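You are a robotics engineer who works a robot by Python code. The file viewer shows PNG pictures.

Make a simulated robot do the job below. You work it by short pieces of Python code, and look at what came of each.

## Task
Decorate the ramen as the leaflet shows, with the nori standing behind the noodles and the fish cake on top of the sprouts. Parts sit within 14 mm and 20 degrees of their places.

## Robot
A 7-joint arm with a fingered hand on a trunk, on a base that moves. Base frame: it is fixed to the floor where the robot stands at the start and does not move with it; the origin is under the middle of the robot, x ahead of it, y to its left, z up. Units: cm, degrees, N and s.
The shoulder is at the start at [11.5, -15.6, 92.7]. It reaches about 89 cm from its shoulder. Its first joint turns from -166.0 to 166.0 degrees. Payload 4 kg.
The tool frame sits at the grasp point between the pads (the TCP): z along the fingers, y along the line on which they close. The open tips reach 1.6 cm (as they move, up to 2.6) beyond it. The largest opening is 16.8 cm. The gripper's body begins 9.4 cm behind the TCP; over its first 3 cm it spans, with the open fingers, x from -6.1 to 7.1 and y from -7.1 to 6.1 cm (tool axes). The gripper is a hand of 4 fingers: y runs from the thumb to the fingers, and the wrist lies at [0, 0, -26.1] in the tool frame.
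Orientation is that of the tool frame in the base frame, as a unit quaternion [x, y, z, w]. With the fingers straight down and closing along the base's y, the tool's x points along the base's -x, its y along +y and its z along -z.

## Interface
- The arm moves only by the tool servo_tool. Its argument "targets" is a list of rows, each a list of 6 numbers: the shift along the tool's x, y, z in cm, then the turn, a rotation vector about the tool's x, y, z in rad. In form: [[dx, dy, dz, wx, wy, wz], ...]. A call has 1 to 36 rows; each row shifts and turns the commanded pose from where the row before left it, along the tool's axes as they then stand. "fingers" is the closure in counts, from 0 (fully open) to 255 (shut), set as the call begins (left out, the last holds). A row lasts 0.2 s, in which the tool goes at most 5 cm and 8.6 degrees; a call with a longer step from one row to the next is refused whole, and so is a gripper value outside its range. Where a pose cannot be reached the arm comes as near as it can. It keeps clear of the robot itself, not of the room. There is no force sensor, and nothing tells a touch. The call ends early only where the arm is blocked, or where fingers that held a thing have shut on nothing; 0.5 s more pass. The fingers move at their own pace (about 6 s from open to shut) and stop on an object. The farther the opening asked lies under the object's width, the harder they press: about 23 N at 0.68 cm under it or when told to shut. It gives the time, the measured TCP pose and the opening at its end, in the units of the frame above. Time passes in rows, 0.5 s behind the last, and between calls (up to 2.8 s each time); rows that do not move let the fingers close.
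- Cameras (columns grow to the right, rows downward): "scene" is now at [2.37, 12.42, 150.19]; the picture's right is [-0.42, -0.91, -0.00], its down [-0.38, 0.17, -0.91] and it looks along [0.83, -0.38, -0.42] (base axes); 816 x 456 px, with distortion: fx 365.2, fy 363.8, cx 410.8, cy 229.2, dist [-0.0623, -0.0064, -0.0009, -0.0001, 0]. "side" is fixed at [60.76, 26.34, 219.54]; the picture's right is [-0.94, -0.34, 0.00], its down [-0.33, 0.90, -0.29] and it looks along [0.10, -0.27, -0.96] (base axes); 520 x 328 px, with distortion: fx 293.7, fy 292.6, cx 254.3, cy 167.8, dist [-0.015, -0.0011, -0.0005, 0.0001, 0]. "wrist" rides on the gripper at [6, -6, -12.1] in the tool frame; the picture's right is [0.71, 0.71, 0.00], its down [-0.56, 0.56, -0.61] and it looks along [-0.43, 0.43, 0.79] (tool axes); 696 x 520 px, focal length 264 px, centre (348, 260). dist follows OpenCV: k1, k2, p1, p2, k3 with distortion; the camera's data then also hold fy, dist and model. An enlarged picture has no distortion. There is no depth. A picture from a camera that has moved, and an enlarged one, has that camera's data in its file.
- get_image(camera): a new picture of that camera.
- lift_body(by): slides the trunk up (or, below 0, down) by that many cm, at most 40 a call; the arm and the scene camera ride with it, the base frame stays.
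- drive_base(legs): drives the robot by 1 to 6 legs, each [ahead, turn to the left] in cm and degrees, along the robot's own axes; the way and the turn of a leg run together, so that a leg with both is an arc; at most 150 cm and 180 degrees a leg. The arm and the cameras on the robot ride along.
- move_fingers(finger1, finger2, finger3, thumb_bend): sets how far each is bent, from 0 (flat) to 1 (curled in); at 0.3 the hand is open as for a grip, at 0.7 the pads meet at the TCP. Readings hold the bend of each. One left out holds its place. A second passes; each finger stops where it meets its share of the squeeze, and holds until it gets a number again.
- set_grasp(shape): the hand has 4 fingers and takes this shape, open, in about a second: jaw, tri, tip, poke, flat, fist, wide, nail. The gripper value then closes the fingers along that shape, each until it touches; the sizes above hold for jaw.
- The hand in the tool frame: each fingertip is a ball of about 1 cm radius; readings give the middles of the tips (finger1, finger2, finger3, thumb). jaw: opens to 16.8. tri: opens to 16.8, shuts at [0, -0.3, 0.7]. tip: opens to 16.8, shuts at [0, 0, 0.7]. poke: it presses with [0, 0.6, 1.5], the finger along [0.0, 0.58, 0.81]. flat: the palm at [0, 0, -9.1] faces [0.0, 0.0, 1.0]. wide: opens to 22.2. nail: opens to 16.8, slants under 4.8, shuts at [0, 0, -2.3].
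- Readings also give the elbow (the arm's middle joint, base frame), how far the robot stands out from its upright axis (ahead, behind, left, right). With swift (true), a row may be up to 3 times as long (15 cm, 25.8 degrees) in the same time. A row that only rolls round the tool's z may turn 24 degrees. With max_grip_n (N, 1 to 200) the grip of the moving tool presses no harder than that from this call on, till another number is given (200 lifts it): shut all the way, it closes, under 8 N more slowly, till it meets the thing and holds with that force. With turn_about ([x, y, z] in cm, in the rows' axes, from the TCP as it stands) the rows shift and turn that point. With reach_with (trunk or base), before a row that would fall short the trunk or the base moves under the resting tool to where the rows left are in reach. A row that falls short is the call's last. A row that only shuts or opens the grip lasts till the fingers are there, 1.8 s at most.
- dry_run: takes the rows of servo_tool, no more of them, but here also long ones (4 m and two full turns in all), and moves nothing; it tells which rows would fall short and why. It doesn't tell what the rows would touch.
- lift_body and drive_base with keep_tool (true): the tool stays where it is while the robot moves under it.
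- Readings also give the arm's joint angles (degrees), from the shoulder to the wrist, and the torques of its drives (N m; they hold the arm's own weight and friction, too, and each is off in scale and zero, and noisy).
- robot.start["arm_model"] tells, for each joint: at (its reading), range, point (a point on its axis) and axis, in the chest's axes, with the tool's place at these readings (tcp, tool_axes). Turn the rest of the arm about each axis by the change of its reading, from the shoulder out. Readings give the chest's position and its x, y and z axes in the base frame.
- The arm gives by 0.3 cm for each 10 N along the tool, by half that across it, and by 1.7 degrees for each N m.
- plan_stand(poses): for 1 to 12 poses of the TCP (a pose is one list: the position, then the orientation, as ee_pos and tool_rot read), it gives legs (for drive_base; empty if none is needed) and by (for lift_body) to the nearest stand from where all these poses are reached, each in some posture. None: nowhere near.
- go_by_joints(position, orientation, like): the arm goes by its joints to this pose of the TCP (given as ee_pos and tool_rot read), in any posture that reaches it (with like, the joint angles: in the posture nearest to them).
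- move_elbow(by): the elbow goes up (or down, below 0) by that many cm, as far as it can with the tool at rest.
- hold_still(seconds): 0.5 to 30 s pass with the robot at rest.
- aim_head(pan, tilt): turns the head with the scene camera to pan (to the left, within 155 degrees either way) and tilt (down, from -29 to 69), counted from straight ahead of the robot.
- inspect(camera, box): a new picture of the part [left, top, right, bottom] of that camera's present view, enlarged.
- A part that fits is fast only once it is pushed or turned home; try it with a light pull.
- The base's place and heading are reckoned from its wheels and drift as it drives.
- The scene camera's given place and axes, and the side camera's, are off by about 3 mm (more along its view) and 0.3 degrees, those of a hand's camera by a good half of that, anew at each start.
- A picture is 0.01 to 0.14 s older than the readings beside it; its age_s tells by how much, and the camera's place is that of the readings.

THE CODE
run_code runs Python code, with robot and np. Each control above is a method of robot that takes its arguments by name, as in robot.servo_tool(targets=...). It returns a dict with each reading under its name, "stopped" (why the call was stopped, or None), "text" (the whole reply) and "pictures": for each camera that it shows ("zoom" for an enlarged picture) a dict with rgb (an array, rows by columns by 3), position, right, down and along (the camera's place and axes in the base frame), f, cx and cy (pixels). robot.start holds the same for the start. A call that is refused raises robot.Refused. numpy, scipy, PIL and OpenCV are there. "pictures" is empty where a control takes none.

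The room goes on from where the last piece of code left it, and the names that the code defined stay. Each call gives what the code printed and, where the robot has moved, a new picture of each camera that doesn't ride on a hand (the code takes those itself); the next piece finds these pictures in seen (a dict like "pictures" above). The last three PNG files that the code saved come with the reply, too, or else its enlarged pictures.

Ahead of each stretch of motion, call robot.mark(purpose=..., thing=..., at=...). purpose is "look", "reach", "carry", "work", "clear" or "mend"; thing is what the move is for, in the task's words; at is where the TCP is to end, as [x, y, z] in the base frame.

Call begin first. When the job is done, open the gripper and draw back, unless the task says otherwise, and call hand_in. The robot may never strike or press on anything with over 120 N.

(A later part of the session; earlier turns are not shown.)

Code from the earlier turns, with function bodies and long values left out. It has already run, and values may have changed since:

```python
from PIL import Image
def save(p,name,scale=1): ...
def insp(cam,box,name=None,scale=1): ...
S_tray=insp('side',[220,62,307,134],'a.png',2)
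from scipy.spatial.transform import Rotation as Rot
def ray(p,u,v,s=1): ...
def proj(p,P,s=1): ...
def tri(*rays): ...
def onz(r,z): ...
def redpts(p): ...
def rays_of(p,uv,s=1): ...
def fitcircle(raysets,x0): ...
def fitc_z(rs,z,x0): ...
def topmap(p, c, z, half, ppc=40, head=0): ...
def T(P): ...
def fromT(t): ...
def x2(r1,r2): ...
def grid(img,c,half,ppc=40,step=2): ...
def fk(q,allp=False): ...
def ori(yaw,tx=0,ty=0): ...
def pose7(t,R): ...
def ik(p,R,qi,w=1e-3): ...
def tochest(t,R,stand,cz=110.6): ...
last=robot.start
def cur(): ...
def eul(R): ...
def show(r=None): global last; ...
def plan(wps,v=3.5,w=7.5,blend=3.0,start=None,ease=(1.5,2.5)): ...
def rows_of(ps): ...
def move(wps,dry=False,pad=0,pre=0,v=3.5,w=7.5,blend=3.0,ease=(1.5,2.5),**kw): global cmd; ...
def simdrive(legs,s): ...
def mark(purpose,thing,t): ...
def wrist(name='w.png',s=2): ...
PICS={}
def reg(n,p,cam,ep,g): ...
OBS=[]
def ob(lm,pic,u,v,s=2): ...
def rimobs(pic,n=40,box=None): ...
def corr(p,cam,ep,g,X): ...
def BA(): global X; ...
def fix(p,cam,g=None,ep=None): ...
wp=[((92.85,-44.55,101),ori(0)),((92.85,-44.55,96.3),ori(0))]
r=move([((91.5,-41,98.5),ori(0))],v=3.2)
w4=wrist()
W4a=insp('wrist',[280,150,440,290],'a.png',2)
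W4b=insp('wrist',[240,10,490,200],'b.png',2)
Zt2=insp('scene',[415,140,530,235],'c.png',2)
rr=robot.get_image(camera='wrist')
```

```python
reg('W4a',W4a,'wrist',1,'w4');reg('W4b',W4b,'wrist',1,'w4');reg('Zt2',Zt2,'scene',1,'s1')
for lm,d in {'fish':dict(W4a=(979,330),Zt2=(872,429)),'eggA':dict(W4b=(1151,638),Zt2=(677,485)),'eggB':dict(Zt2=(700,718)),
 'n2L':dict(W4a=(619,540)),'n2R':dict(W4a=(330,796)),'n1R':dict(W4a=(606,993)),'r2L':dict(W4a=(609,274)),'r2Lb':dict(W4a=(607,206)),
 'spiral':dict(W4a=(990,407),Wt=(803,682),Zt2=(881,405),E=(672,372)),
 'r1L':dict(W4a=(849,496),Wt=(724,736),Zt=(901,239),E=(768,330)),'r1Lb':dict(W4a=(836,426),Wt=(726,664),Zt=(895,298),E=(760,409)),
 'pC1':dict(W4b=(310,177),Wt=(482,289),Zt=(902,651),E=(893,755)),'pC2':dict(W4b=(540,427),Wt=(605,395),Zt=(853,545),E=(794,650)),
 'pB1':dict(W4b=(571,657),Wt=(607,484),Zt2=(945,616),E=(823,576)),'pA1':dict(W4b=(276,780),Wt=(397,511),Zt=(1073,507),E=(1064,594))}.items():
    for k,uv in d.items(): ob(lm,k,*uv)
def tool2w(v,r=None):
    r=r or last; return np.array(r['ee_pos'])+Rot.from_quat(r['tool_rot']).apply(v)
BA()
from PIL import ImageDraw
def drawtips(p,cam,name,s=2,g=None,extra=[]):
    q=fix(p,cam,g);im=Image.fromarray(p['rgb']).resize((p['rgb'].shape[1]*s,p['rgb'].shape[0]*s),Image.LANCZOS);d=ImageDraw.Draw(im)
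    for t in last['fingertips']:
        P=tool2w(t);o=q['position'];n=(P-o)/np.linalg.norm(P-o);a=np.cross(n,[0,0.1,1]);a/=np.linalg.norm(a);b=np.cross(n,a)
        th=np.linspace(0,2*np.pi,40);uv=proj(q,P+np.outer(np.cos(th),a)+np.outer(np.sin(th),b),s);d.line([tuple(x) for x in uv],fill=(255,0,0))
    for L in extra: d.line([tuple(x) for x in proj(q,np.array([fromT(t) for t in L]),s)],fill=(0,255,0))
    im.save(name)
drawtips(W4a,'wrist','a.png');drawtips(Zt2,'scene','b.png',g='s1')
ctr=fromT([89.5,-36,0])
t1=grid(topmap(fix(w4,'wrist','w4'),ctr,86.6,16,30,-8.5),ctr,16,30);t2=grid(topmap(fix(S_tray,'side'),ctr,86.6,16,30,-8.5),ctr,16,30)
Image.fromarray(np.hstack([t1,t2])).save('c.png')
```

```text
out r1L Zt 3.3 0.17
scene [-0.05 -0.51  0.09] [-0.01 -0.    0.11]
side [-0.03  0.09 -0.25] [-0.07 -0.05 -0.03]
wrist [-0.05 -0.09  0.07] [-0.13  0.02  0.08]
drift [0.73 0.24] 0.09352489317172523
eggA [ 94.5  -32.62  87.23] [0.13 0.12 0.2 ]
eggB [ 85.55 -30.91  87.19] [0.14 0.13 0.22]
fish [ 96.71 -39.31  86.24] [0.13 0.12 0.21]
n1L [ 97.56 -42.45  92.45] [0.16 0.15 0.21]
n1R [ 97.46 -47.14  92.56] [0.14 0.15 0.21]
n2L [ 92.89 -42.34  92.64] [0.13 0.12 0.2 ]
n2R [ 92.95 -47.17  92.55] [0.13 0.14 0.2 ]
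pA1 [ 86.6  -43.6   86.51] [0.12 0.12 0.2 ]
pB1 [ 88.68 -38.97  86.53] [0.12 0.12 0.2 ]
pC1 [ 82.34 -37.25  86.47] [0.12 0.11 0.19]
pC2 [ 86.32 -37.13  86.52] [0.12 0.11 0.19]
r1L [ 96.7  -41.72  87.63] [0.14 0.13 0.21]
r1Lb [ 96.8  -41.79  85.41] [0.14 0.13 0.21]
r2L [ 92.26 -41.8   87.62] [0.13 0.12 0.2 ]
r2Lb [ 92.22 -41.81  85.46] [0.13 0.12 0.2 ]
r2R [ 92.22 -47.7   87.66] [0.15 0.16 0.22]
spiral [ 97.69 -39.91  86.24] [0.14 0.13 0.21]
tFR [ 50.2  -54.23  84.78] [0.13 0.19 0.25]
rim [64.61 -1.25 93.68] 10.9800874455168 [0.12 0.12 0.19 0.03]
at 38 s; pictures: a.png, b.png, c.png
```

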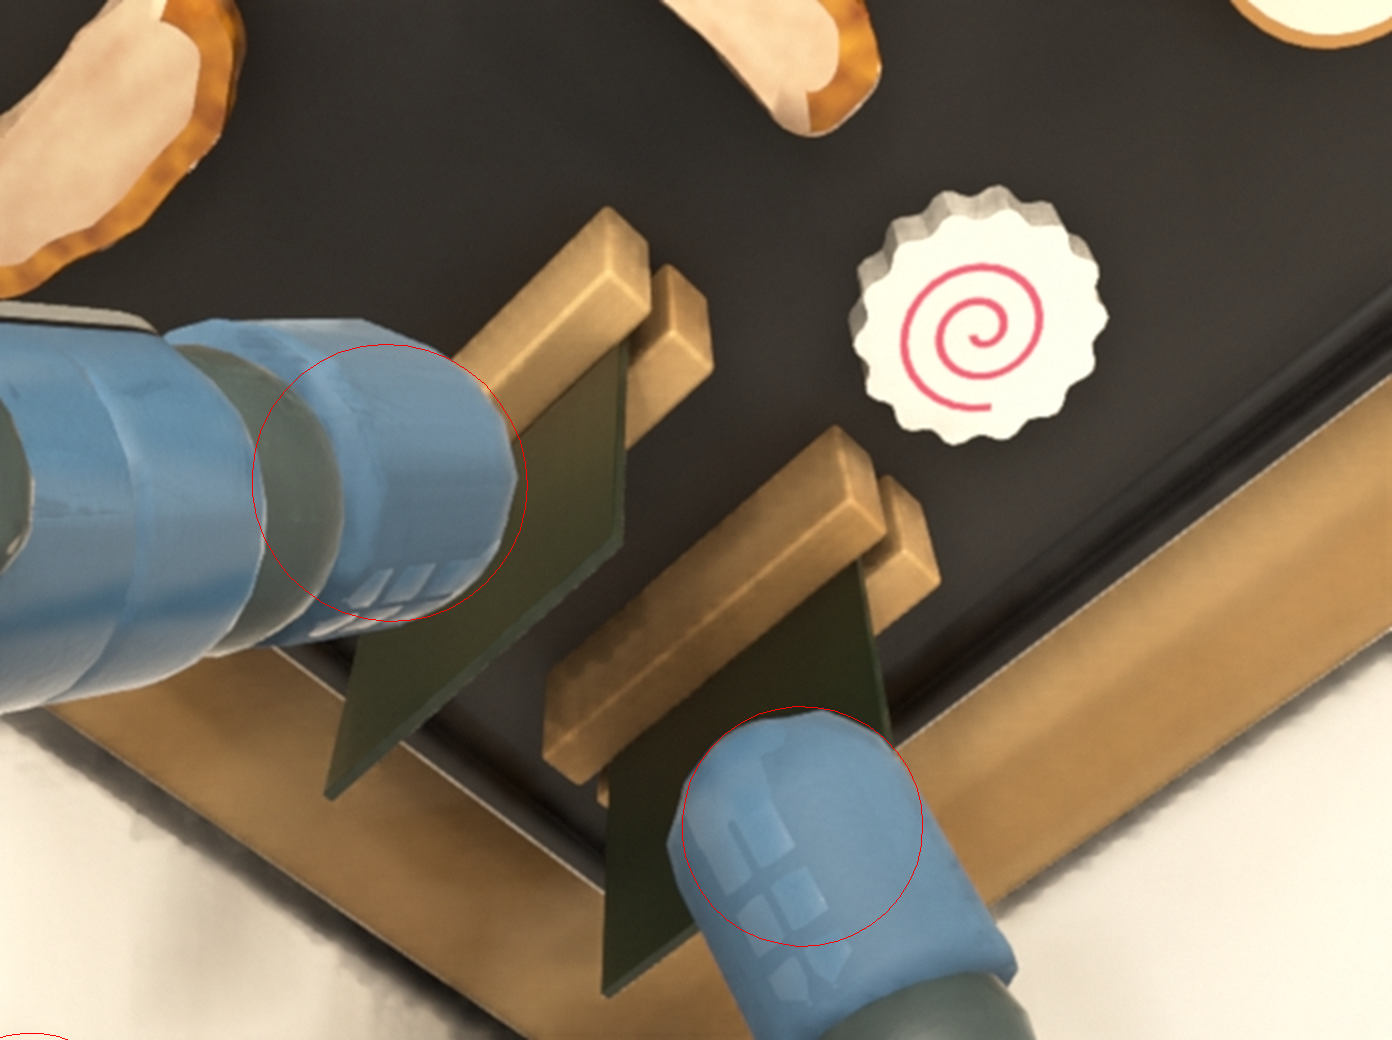

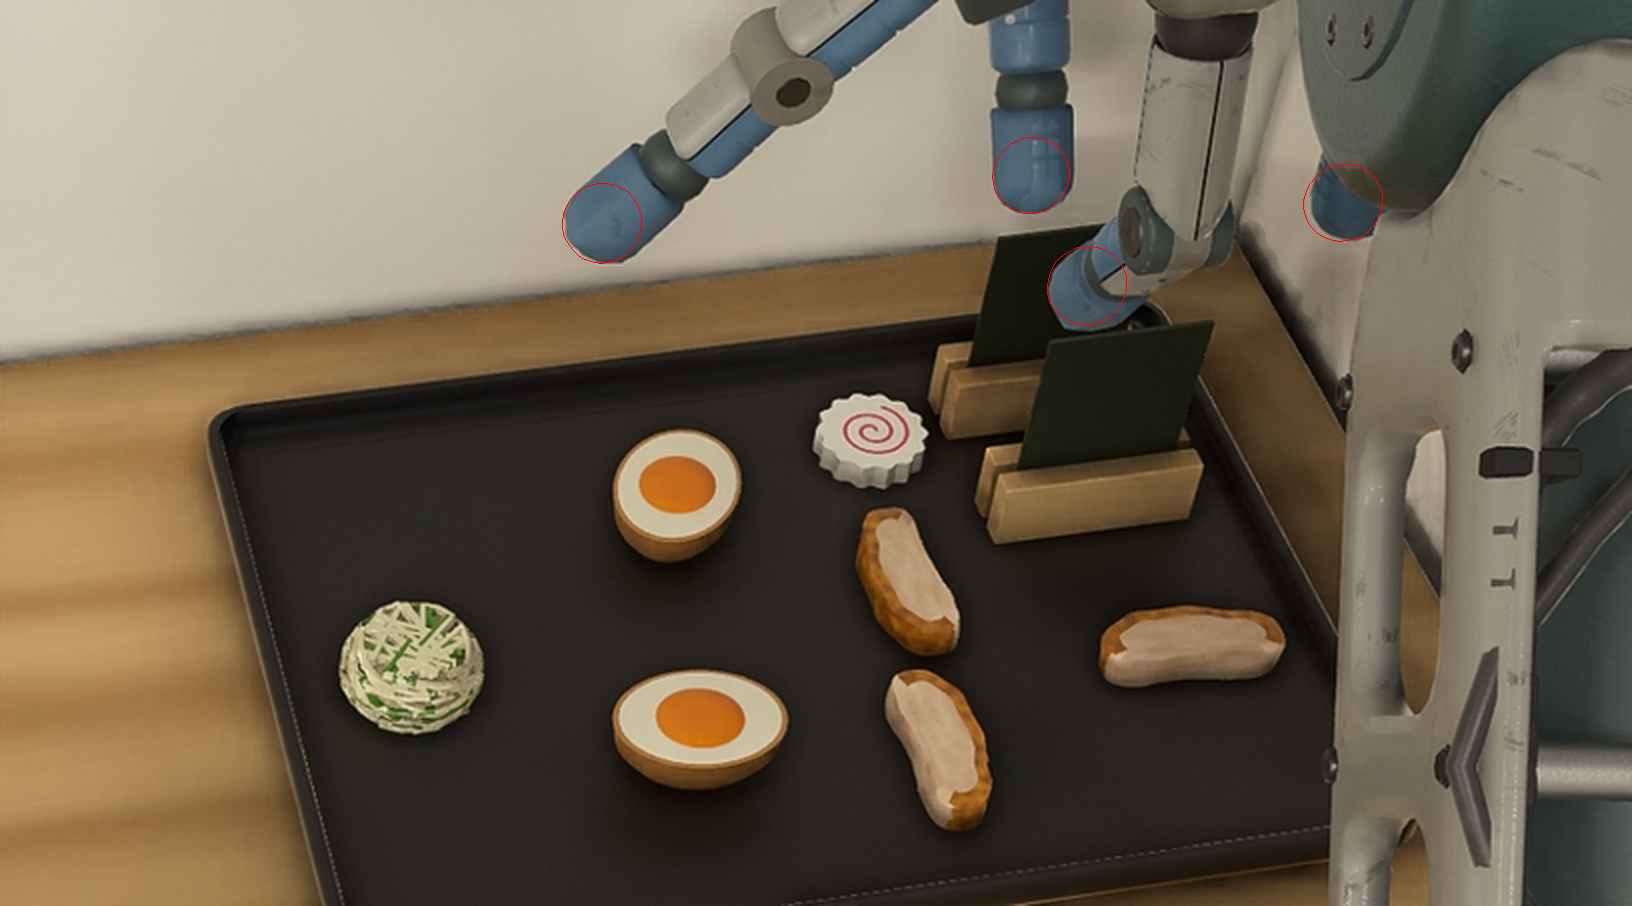

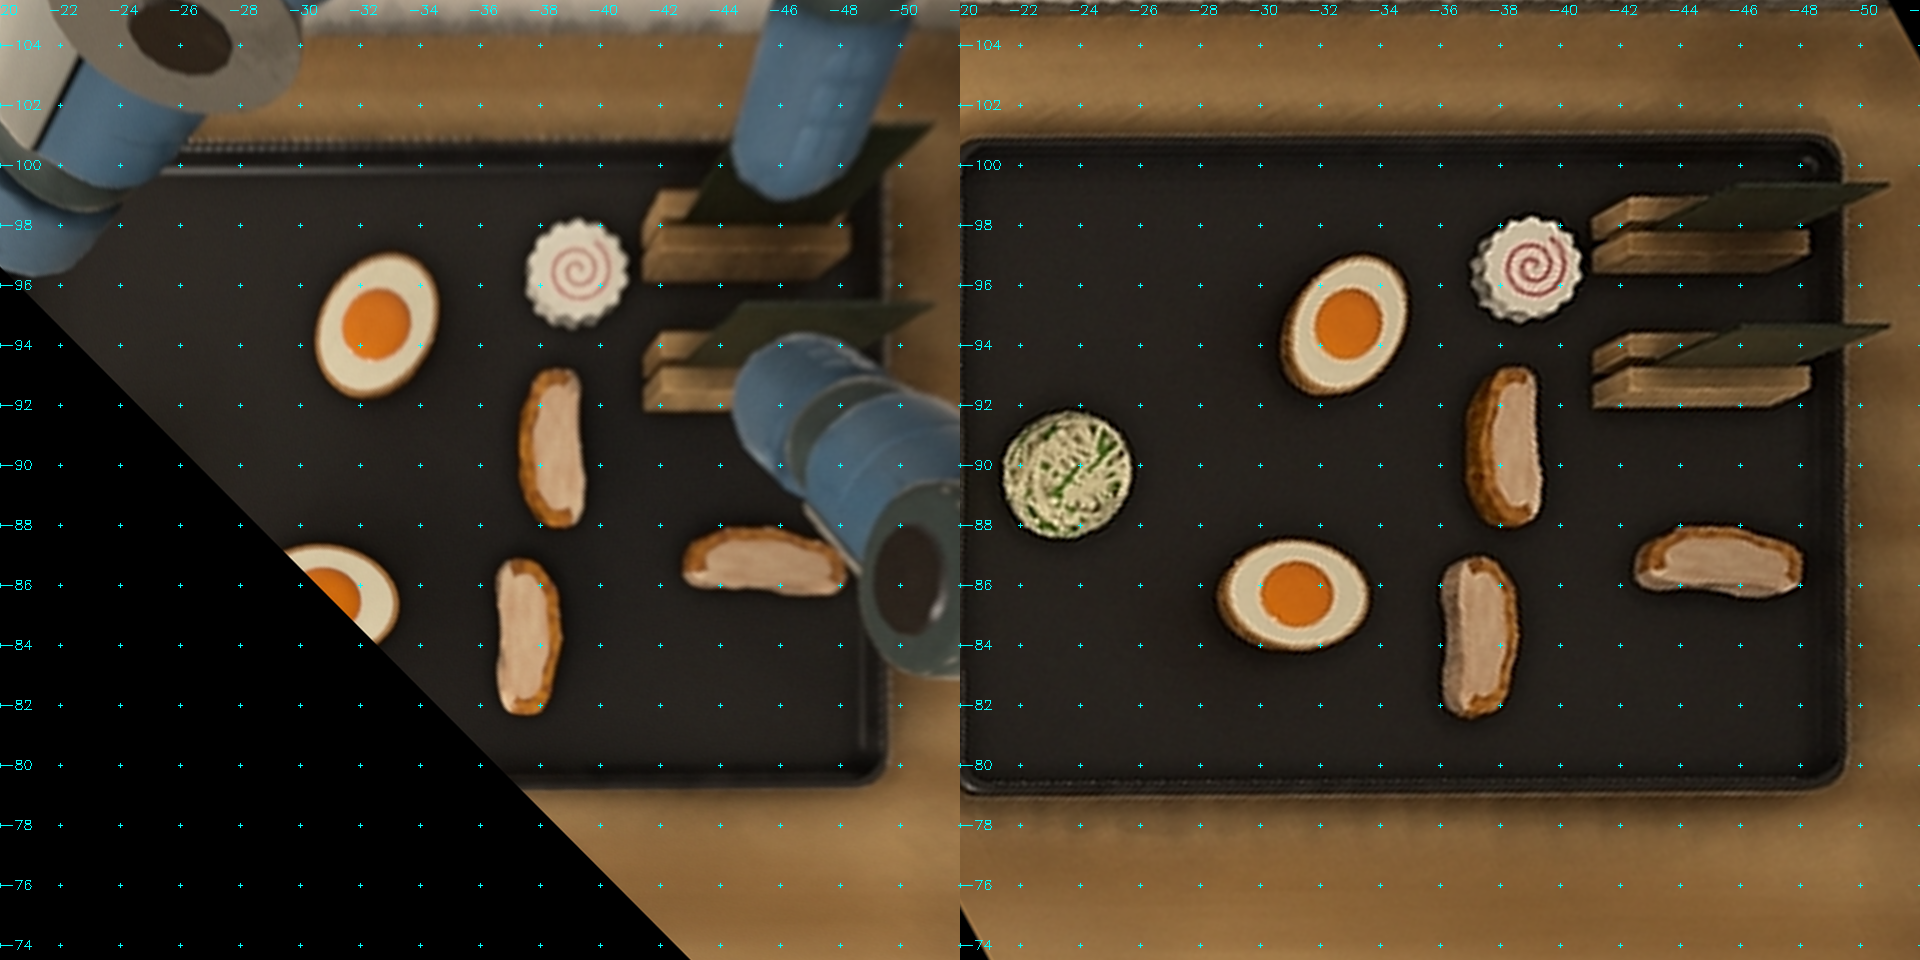

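```python
r=robot.move_fingers(finger3=0.46);show(r);print(r['text'])
```

```text
t 39.2 stop None | T [ 91.42 -41.08  98.58] ori [-0.1  -0.07 -0.09] gap 11.24 fingers bend [0.05, 0.64, 0.42, 0.64]
  q [30.6, -18.3, 40.6, 63.7, -0.6, 75.5, -11.6] trunk [-59.1, -0.1] base [20.09, -25.49, -8.5]
  tips [[12.49, 0.05, -1.35], [-0.02, 2.3, 0.66], [-6.82, -0.03, 0.92], [-0.01, -2.24, 0.64]] tq [-0.19, -0.29, -14.67, -6.49, -0.01, -0.06, -0.07]
time_s: 39.2
ee_pos: [84.34, -54.14, 98.58]
tool_rot: [0.758, 0.652, 0.001, 0.0]
finger_gap: 11.24
shape: fingers
bend: [0.05, 0.64, 0.42, 0.64]
fingertips: [[12.49, 0.05, -1.35], [-0.02, 2.3, 0.66], [-6.82, -0.03, 0.92], [-0.01, -2.24, 0.64]]
joint angles: [30.6, -18.3, 40.6, 63.7, -0.6, 75.5, -11.6]
joint torques: [-0.19, -0.29, -14.67, -6.49, -0.01, -0.06, -0.07]
elbow: [57.26, -43.83, 128.23]
trunk travel left (down, up): [-59.1, -0.1]
robot x, y, heading: [20.09, -25.49, -8.5]
stands out: [74.9, 26.0, 26.7, 27.9]
chest position: [20.15, -25.56, 110.66]
chest axes: [[0.9888, -0.1491, -0.0001], [0.1491, 0.9888, 0.0], [0.0001, 0.0, 1.0]]
head pan, tilt: [-9.9, 50.0]
at 39 s; pictures: scene, side
```

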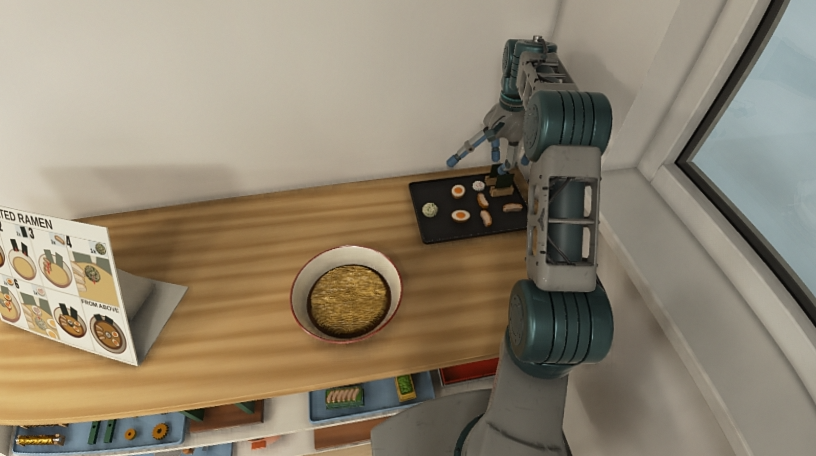

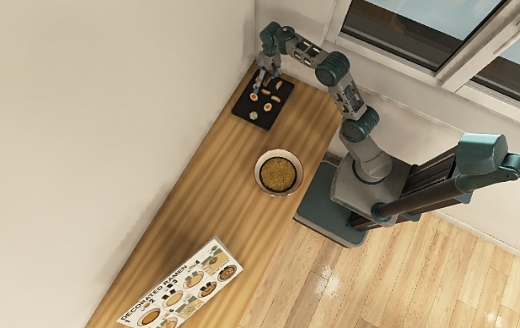

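```python
def move(wps,dry=False,pad=0,pre=0,v=3.5,w=7.5,blend=3.0,ease=(1.5,2.5),**kw):
    ps=plan(wps,v,w,blend,None,ease);rows=[[0.]*6]*pre+rows_of(ps)+[[0.]*6]*pad
    print(len(rows),'rows')
    if dry:
        print(robot.dry_run(targets=rows[:36])['text']);return ps
    assert len(rows)<=36
    r=robot.servo_tool(targets=rows,**kw);show(r)
    print('  err',cur()[0]-ps[-1][0])
    if r['stopped']: print(r['text'])
    return r
r=move([((92.92,-44.72,96),ori(0),2.0),((92.92,-44.72,92.05),ori(0),1.5)],blend=1.5)
def wz(name='w.png',box=[270,150,450,290]):
    r=robot.inspect(camera='wrist',box=box);p=r['pictures']['zoom'];save(p,name,2);return p
W5=wz('a.png');Z5=insp('scene',[470,140,540,200],'b.png',2)
```

```text
7 rows
t 41.1 stop None | T [ 93.   -44.69  91.88] ori [-0.1  -0.07 -0.09] gap 11.24 fingers bend [0.05, 0.64, 0.45, 0.64]
  q [30.9, -15.0, 51.1, 58.7, -0.5, 70.0, -15.3] trunk [-59.1, -0.1] base [20.09, -25.49, -8.5]
  tips [[12.49, 0.05, -1.35], [-0.02, 2.3, 0.66], [-6.14, -0.02, 0.65], [-0.01, -2.24, 0.64]] tq [0.05, -0.48, -16.14, -6.38, 0.02, -0.03, -0.06]
  err [ 0.08  0.03 -0.17]
7.39 times; it has an f, cx and cy of its own (453, 816, 3)
at 41 s; pictures: scene, side, a.png, b.png
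```

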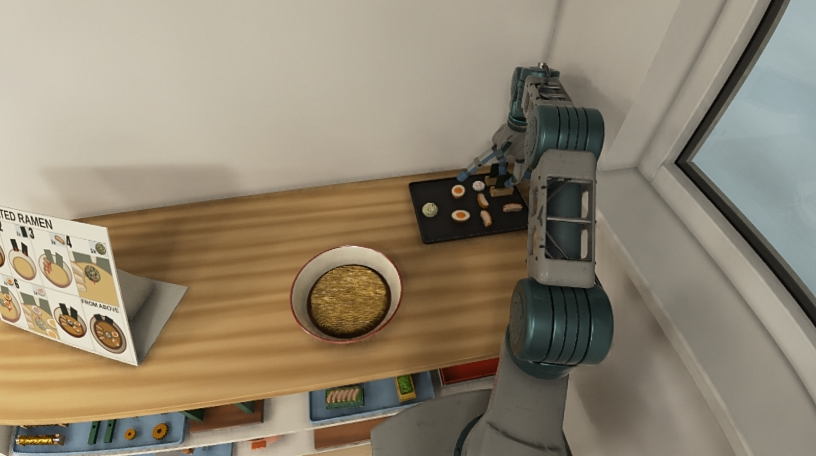

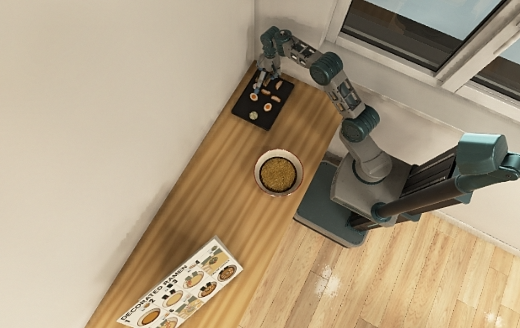

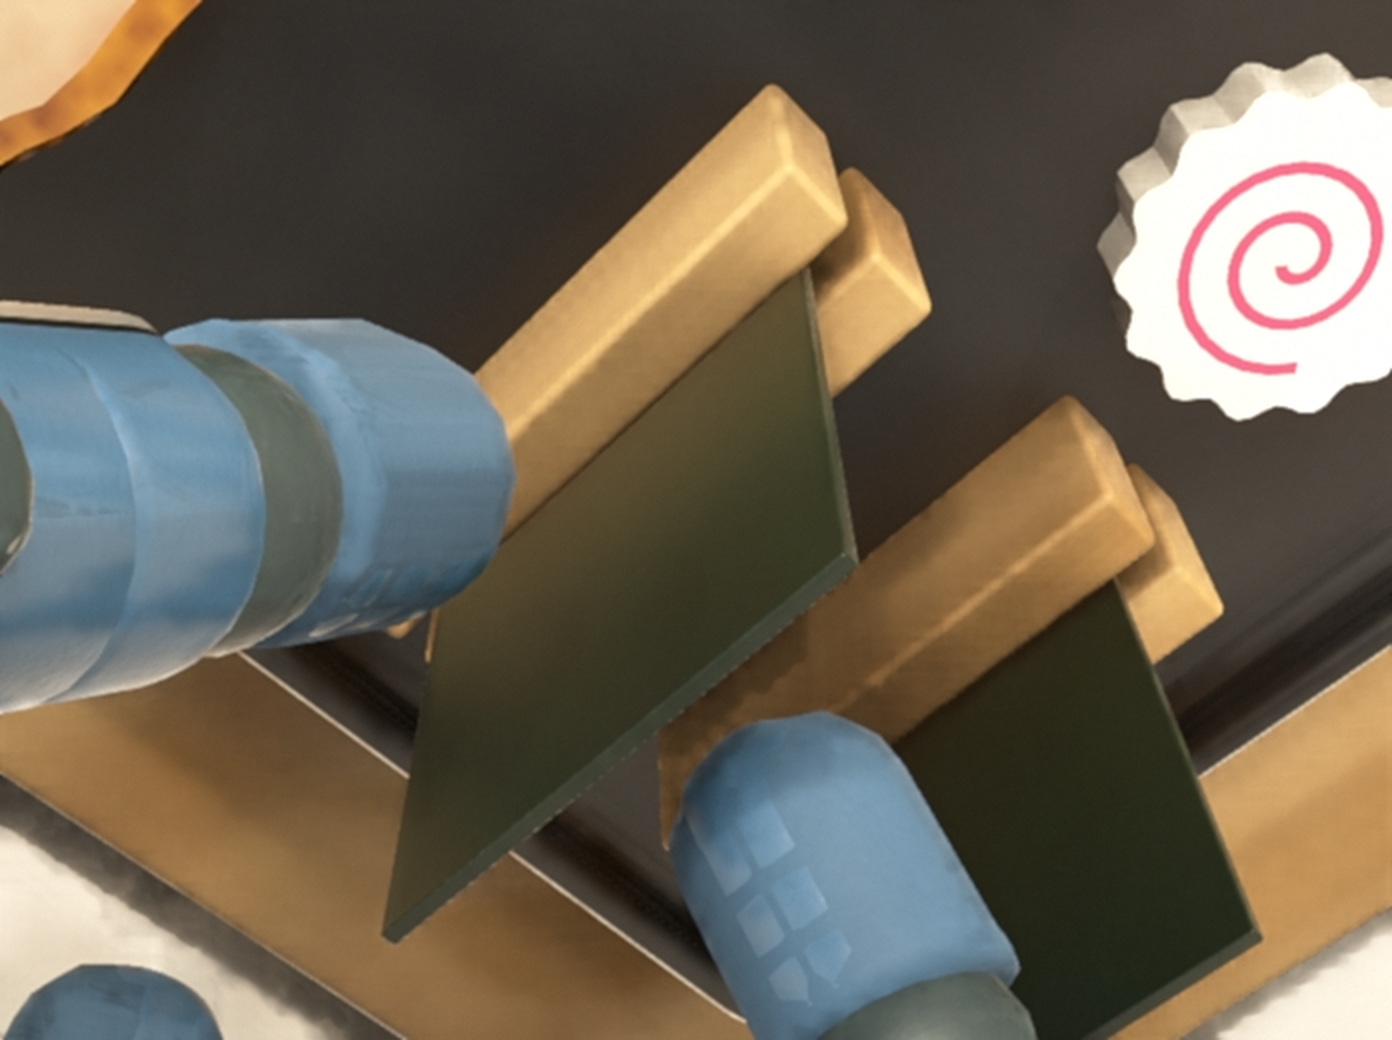

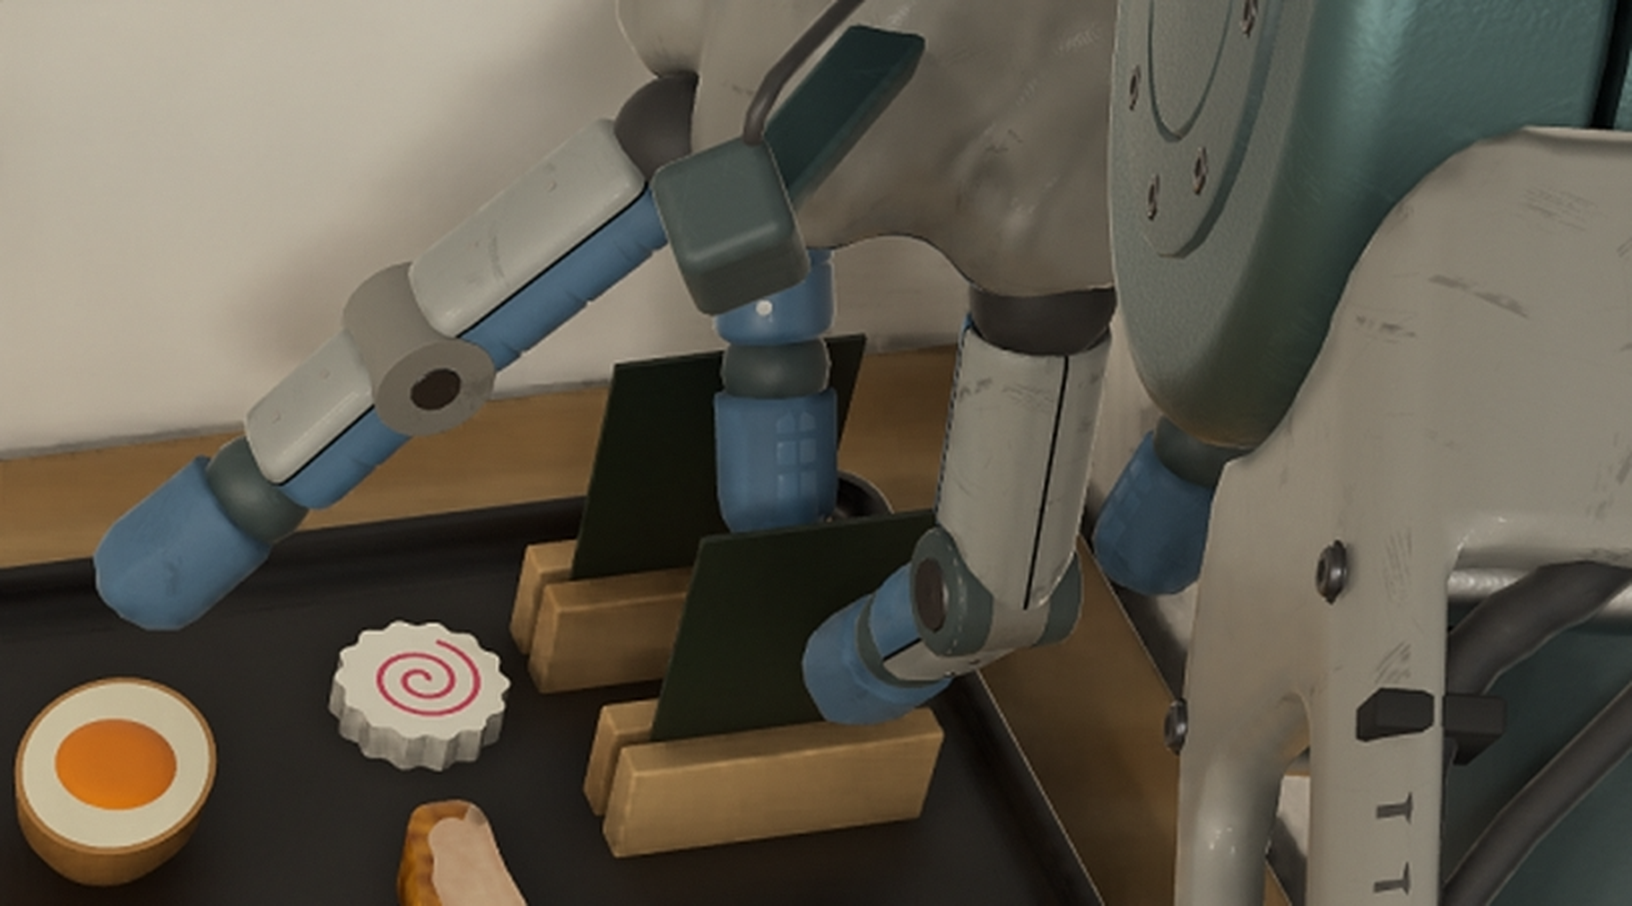

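```python
reg('W5',W5,'wrist',1,'w5');reg('Z5',Z5,'scene',1,'s1')
OBS[:]=[o for o in OBS if not(o[0]=='r1L' and o[1]=='Zt')]
for lm,d in {'n2L':dict(W5=(851,559),Z5=(701,540)),'n2R':dict(W5=(389,937)),'n1L':dict(W5=(1256,934),Z5=(616,366)),'n1R':dict(Z5=(865,335)),
 'r2L':dict(W5=(789,164),Z5=(636,769)),'r2Lb':dict(W5=(772,84),Z5=(616,856)),'r1L':dict(W5=(1103,492),Z5=(560,612)),'r1Lb':dict(W5=(1070,396),Z5=(542,692)),'spiral':dict(W5=(1295,367),Z5=(437,641))}.items():
    for k,uv in d.items(): ob(lm,k,*uv)
BA()
def intool(P):
    return Rot.from_quat(last['tool_rot']).inv().apply(P-np.array(last['ee_pos']))
print(intool(X['n2L']),intool(X['n2R']))
drawtips(Z5,'scene','b.png',g='s1')
```

```text
out n1L Zt 2.7 0.14
  out n1L Wt 5.8 0.2
  out r1L Wt 3.8 0.14
  out n1L W5 2.3 0.03
  out n1R Z5 3.7 0.19
scene [-0.01 -0.52  0.07] [ 0.01 -0.03  0.05]
side [-0.02  0.08 -0.26] [-0.06 -0.04 -0.07]
wrist [-0.06 -0.09  0.04] [-0.19  0.03  0.07]
drift [0.76 0.24] 0.09652807756462432
eggA [ 94.5  -32.6   87.32] [0.12 0.11 0.18]
eggB [ 85.53 -30.88  87.31] [0.14 0.12 0.2 ]
fish [ 96.69 -39.28  86.36] [0.13 0.11 0.19]
n1L [ 97.66 -42.33  92.68] [0.14 0.12 0.19]
n1R [ 97.36 -47.    92.77] [0.13 0.14 0.2 ]
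n2L [ 92.87 -42.3   92.75] [0.12 0.11 0.18]
n2R [ 92.91 -47.07  92.69] [0.12 0.13 0.19]
pA1 [ 86.6  -43.56  86.63] [0.11 0.11 0.18]
pB1 [ 88.69 -38.94  86.64] [0.12 0.11 0.18]
pC1 [ 82.37 -37.24  86.56] [0.11 0.11 0.18]
pC2 [ 86.33 -37.11  86.62] [0.12 0.11 0.18]
r1L [ 96.71 -41.76  87.63] [0.13 0.12 0.19]
r1Lb [ 96.77 -41.75  85.55] [0.13 0.12 0.19]
r2L [ 92.22 -41.75  87.78] [0.12 0.11 0.19]
r2Lb [ 92.23 -41.77  85.58] [0.12 0.11 0.19]
r2R [ 92.21 -47.63  87.81] [0.14 0.15 0.21]
spiral [ 97.67 -39.88  86.36] [0.13 0.11 0.19]
tFR [ 50.24 -54.22  84.91] [0.13 0.19 0.24]
rim [64.61 -1.27 93.75] 10.976159518861783 [0.12 0.12 0.18 0.03]
[ 2.38 -0.13 -0.87] [-2.38 -0.08 -0.81]
at 41 s; pictures: b.png
```

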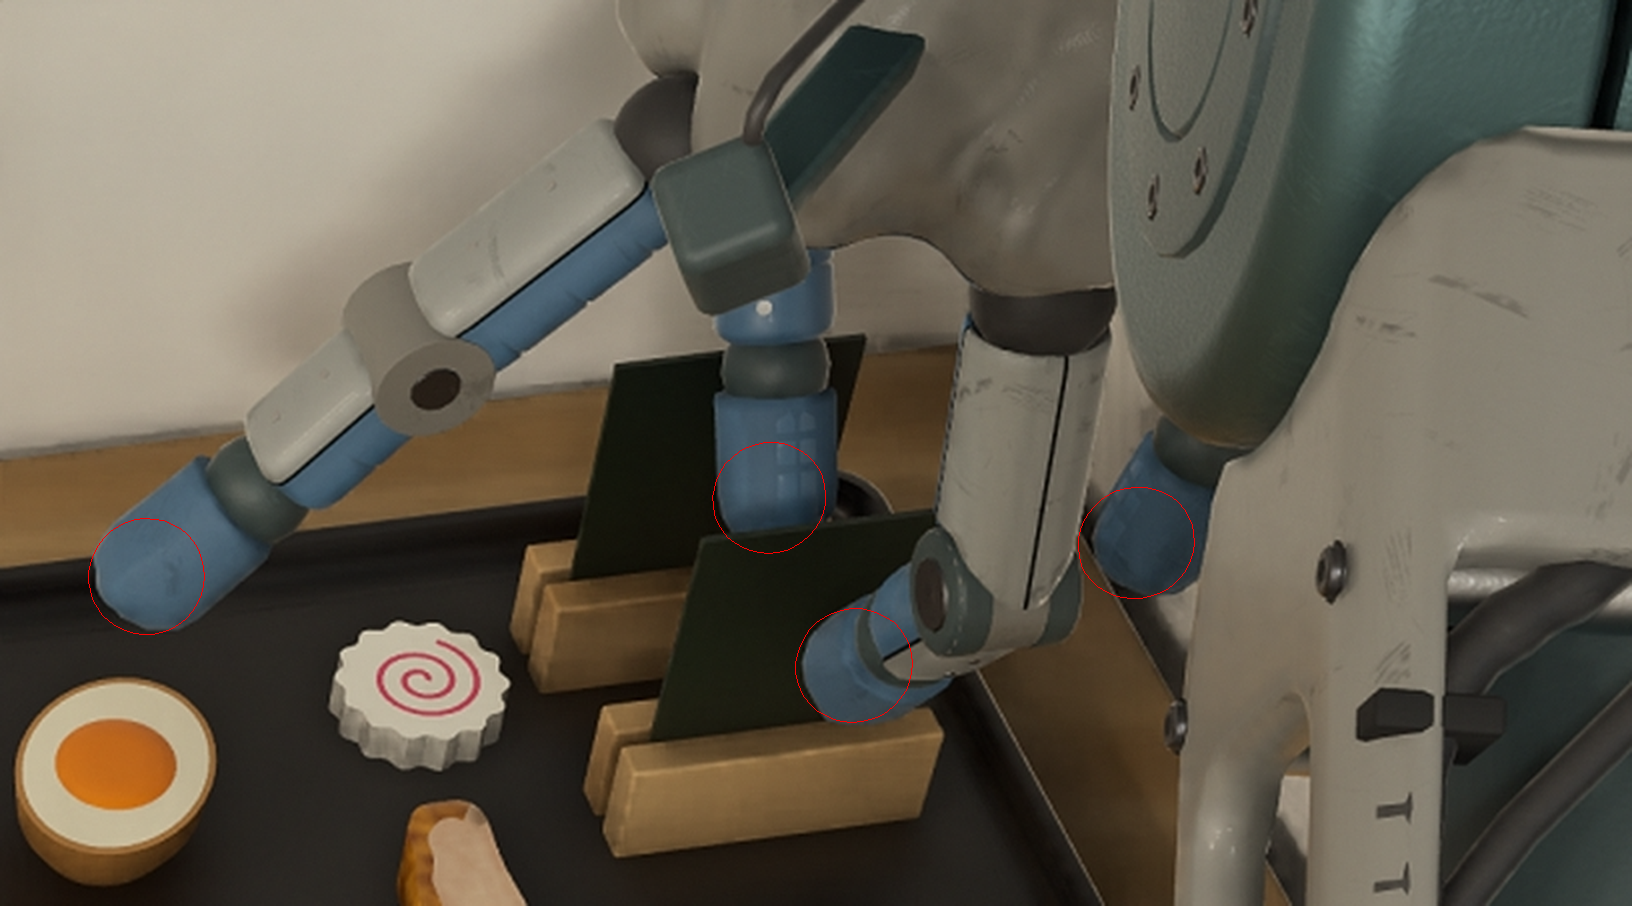

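```python
for lm in('n1L','n1R','n2L'):
    print(lm,[(o[1],T(onz((PICS[o[1]][0]['position'],o[2]),92.6))) for o in OBS if o[0]==lm and o[1] in('Zt','Z5')])
OBS[:]=[o for o in OBS if not(o[0] in('n1L','r1L') and o[1]=='Wt')]
r=robot.move_fingers(finger2=0.72,thumb_bend=0.72);show(r)
W6=wz('a.png');Z6=insp('scene',[470,140,540,200],'b.png',2)
```

```text
n1L [('Zt', array([ 96.77, -42.16,  92.6 ])), ('Z5', array([ 97.  , -42.17,  92.6 ]))]
n1R [('Zt', array([ 96.78, -46.93,  92.6 ])), ('Z5', array([ 97.05, -46.93,  92.6 ]))]
n2L [('Zt', array([ 92.23, -42.15,  92.6 ])), ('Z5', array([ 92.22, -42.16,  92.6 ]))]
t 42.4 stop None | T [ 93.   -44.69  91.88] ori [-0.1  -0.07 -0.09] gap 11.11 fingers bend [0.05, 0.67, 0.46, 0.69]
  q [30.9, -15.0, 51.1, 58.7, -0.5, 70.1, -15.3] trunk [-59.1, -0.1] base [20.09, -25.49, -8.5]
  tips [[12.49, 0.05, -1.35], [-0.04, 1.59, 0.77], [-6.05, 0.07, 0.67], [0.04, -1.17, 0.79]] tq [-0.13, -0.37, -15.8, -6.41, 0.0, -0.05, -0.05]
7.39 times; it has an f, cx and cy of its own (453, 816, 3)
at 42 s; pictures: scene, side, a.png, b.png
```

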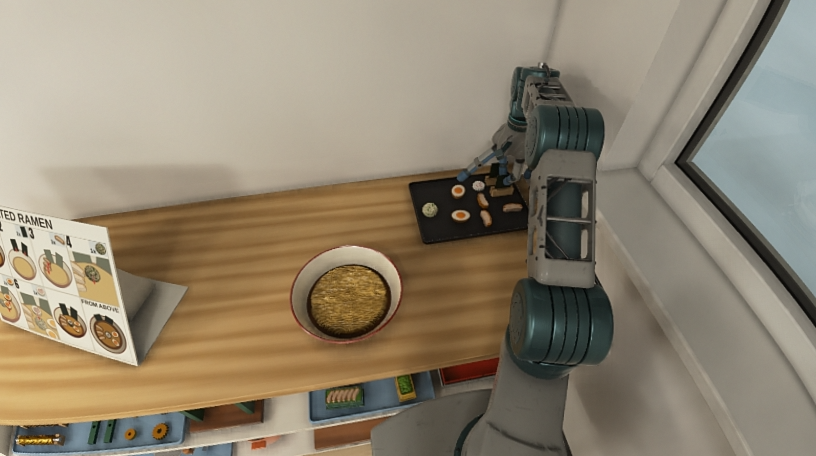

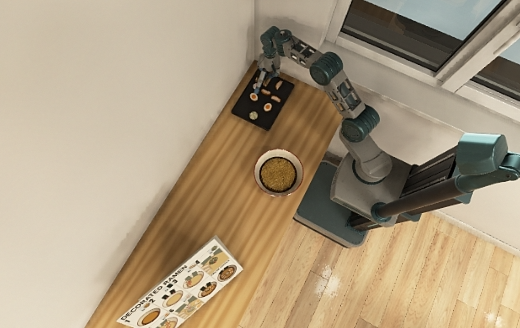

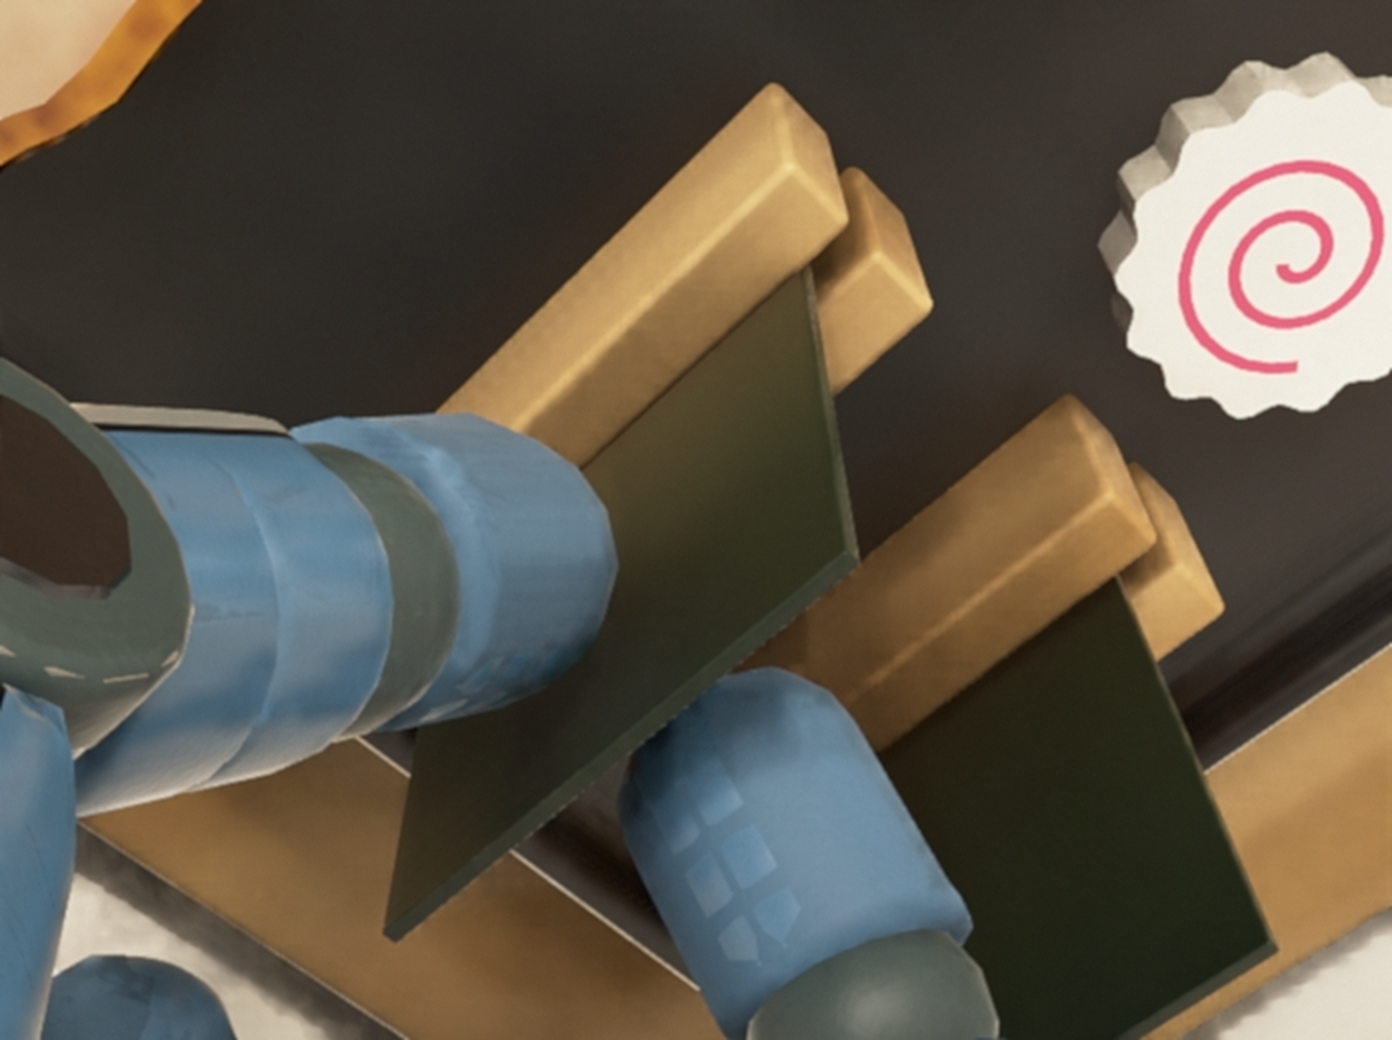

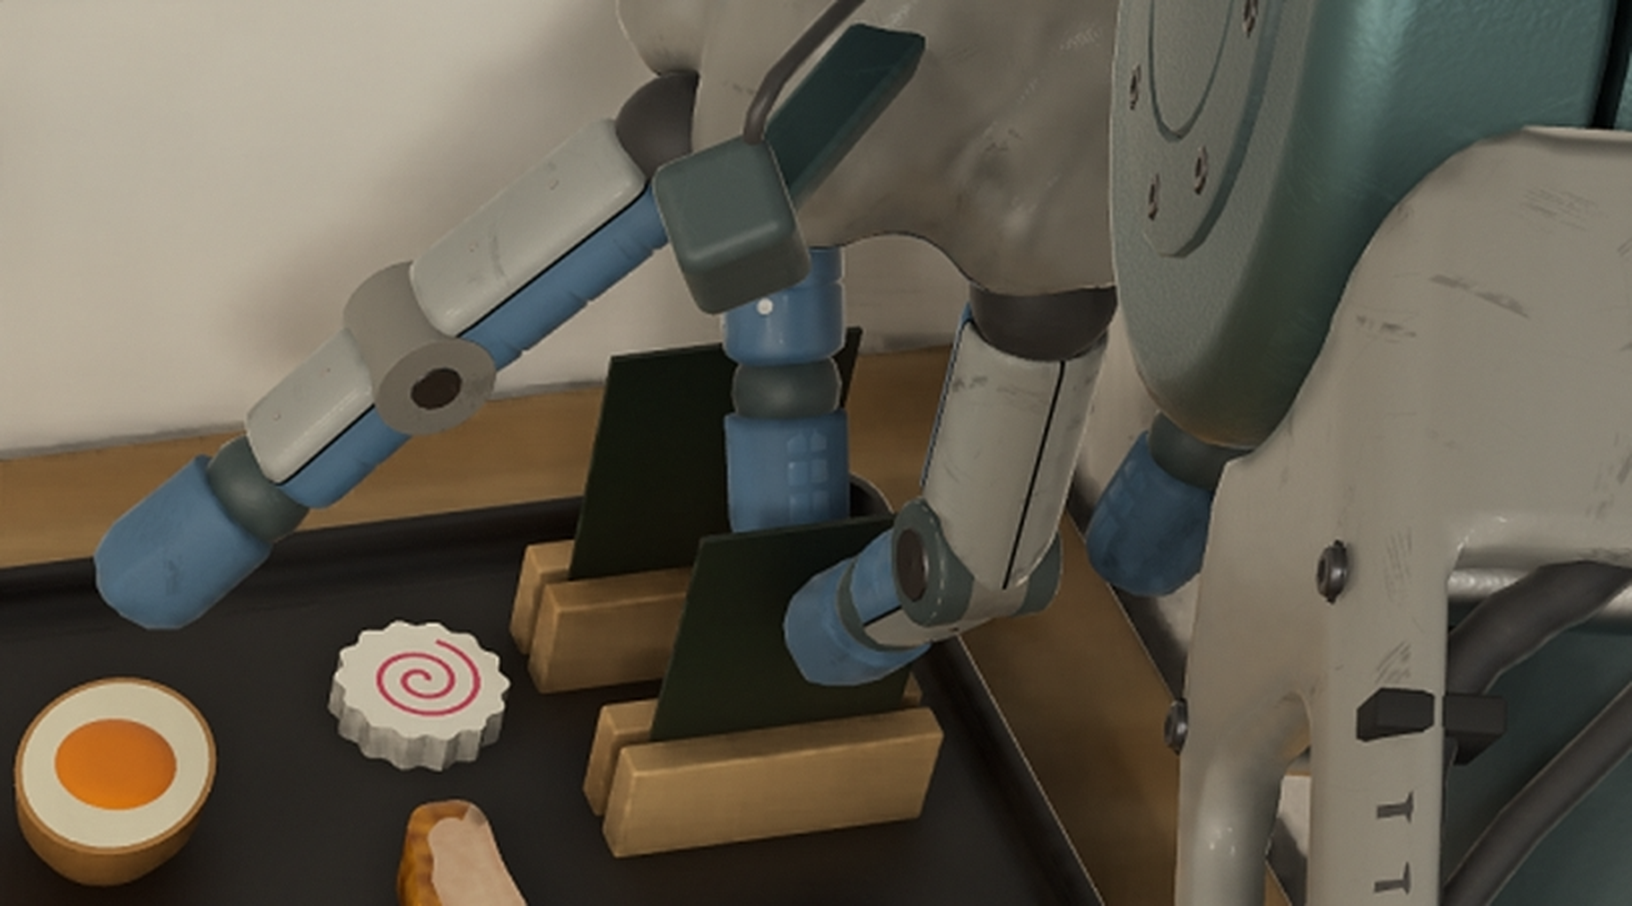

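```python
OBS[:]=[o for o in OBS if not(o[0] in('n1L','n1R') and o[1] in('W5','Z5'))]
r=robot.hold_still(seconds=1.0);show(r)
W6=wz('a.png');Z6=insp('scene',[470,140,540,200],'b.png',2)
```

```text
t 43.4 stop None | T [ 93.01 -44.69  91.88] ori [-0.1  -0.07 -0.09] gap 11.05 fingers bend [0.05, 0.69, 0.46, 0.72]
  q [30.9, -15.0, 51.1, 58.7, -0.5, 70.1, -15.3] trunk [-59.1, -0.1] base [20.09, -25.49, -8.5]
  tips [[12.49, 0.05, -1.35], [0.07, 1.06, 0.59], [-6.05, 0.07, 0.67], [0.02, -0.7, 0.51]] tq [-0.07, -0.21, -15.92, -6.33, -0.03, -0.03, -0.09]
7.39 times; it has an f, cx and cy of its own (453, 816, 3)
at 43 s; pictures: scene, side, a.png, b.png
```

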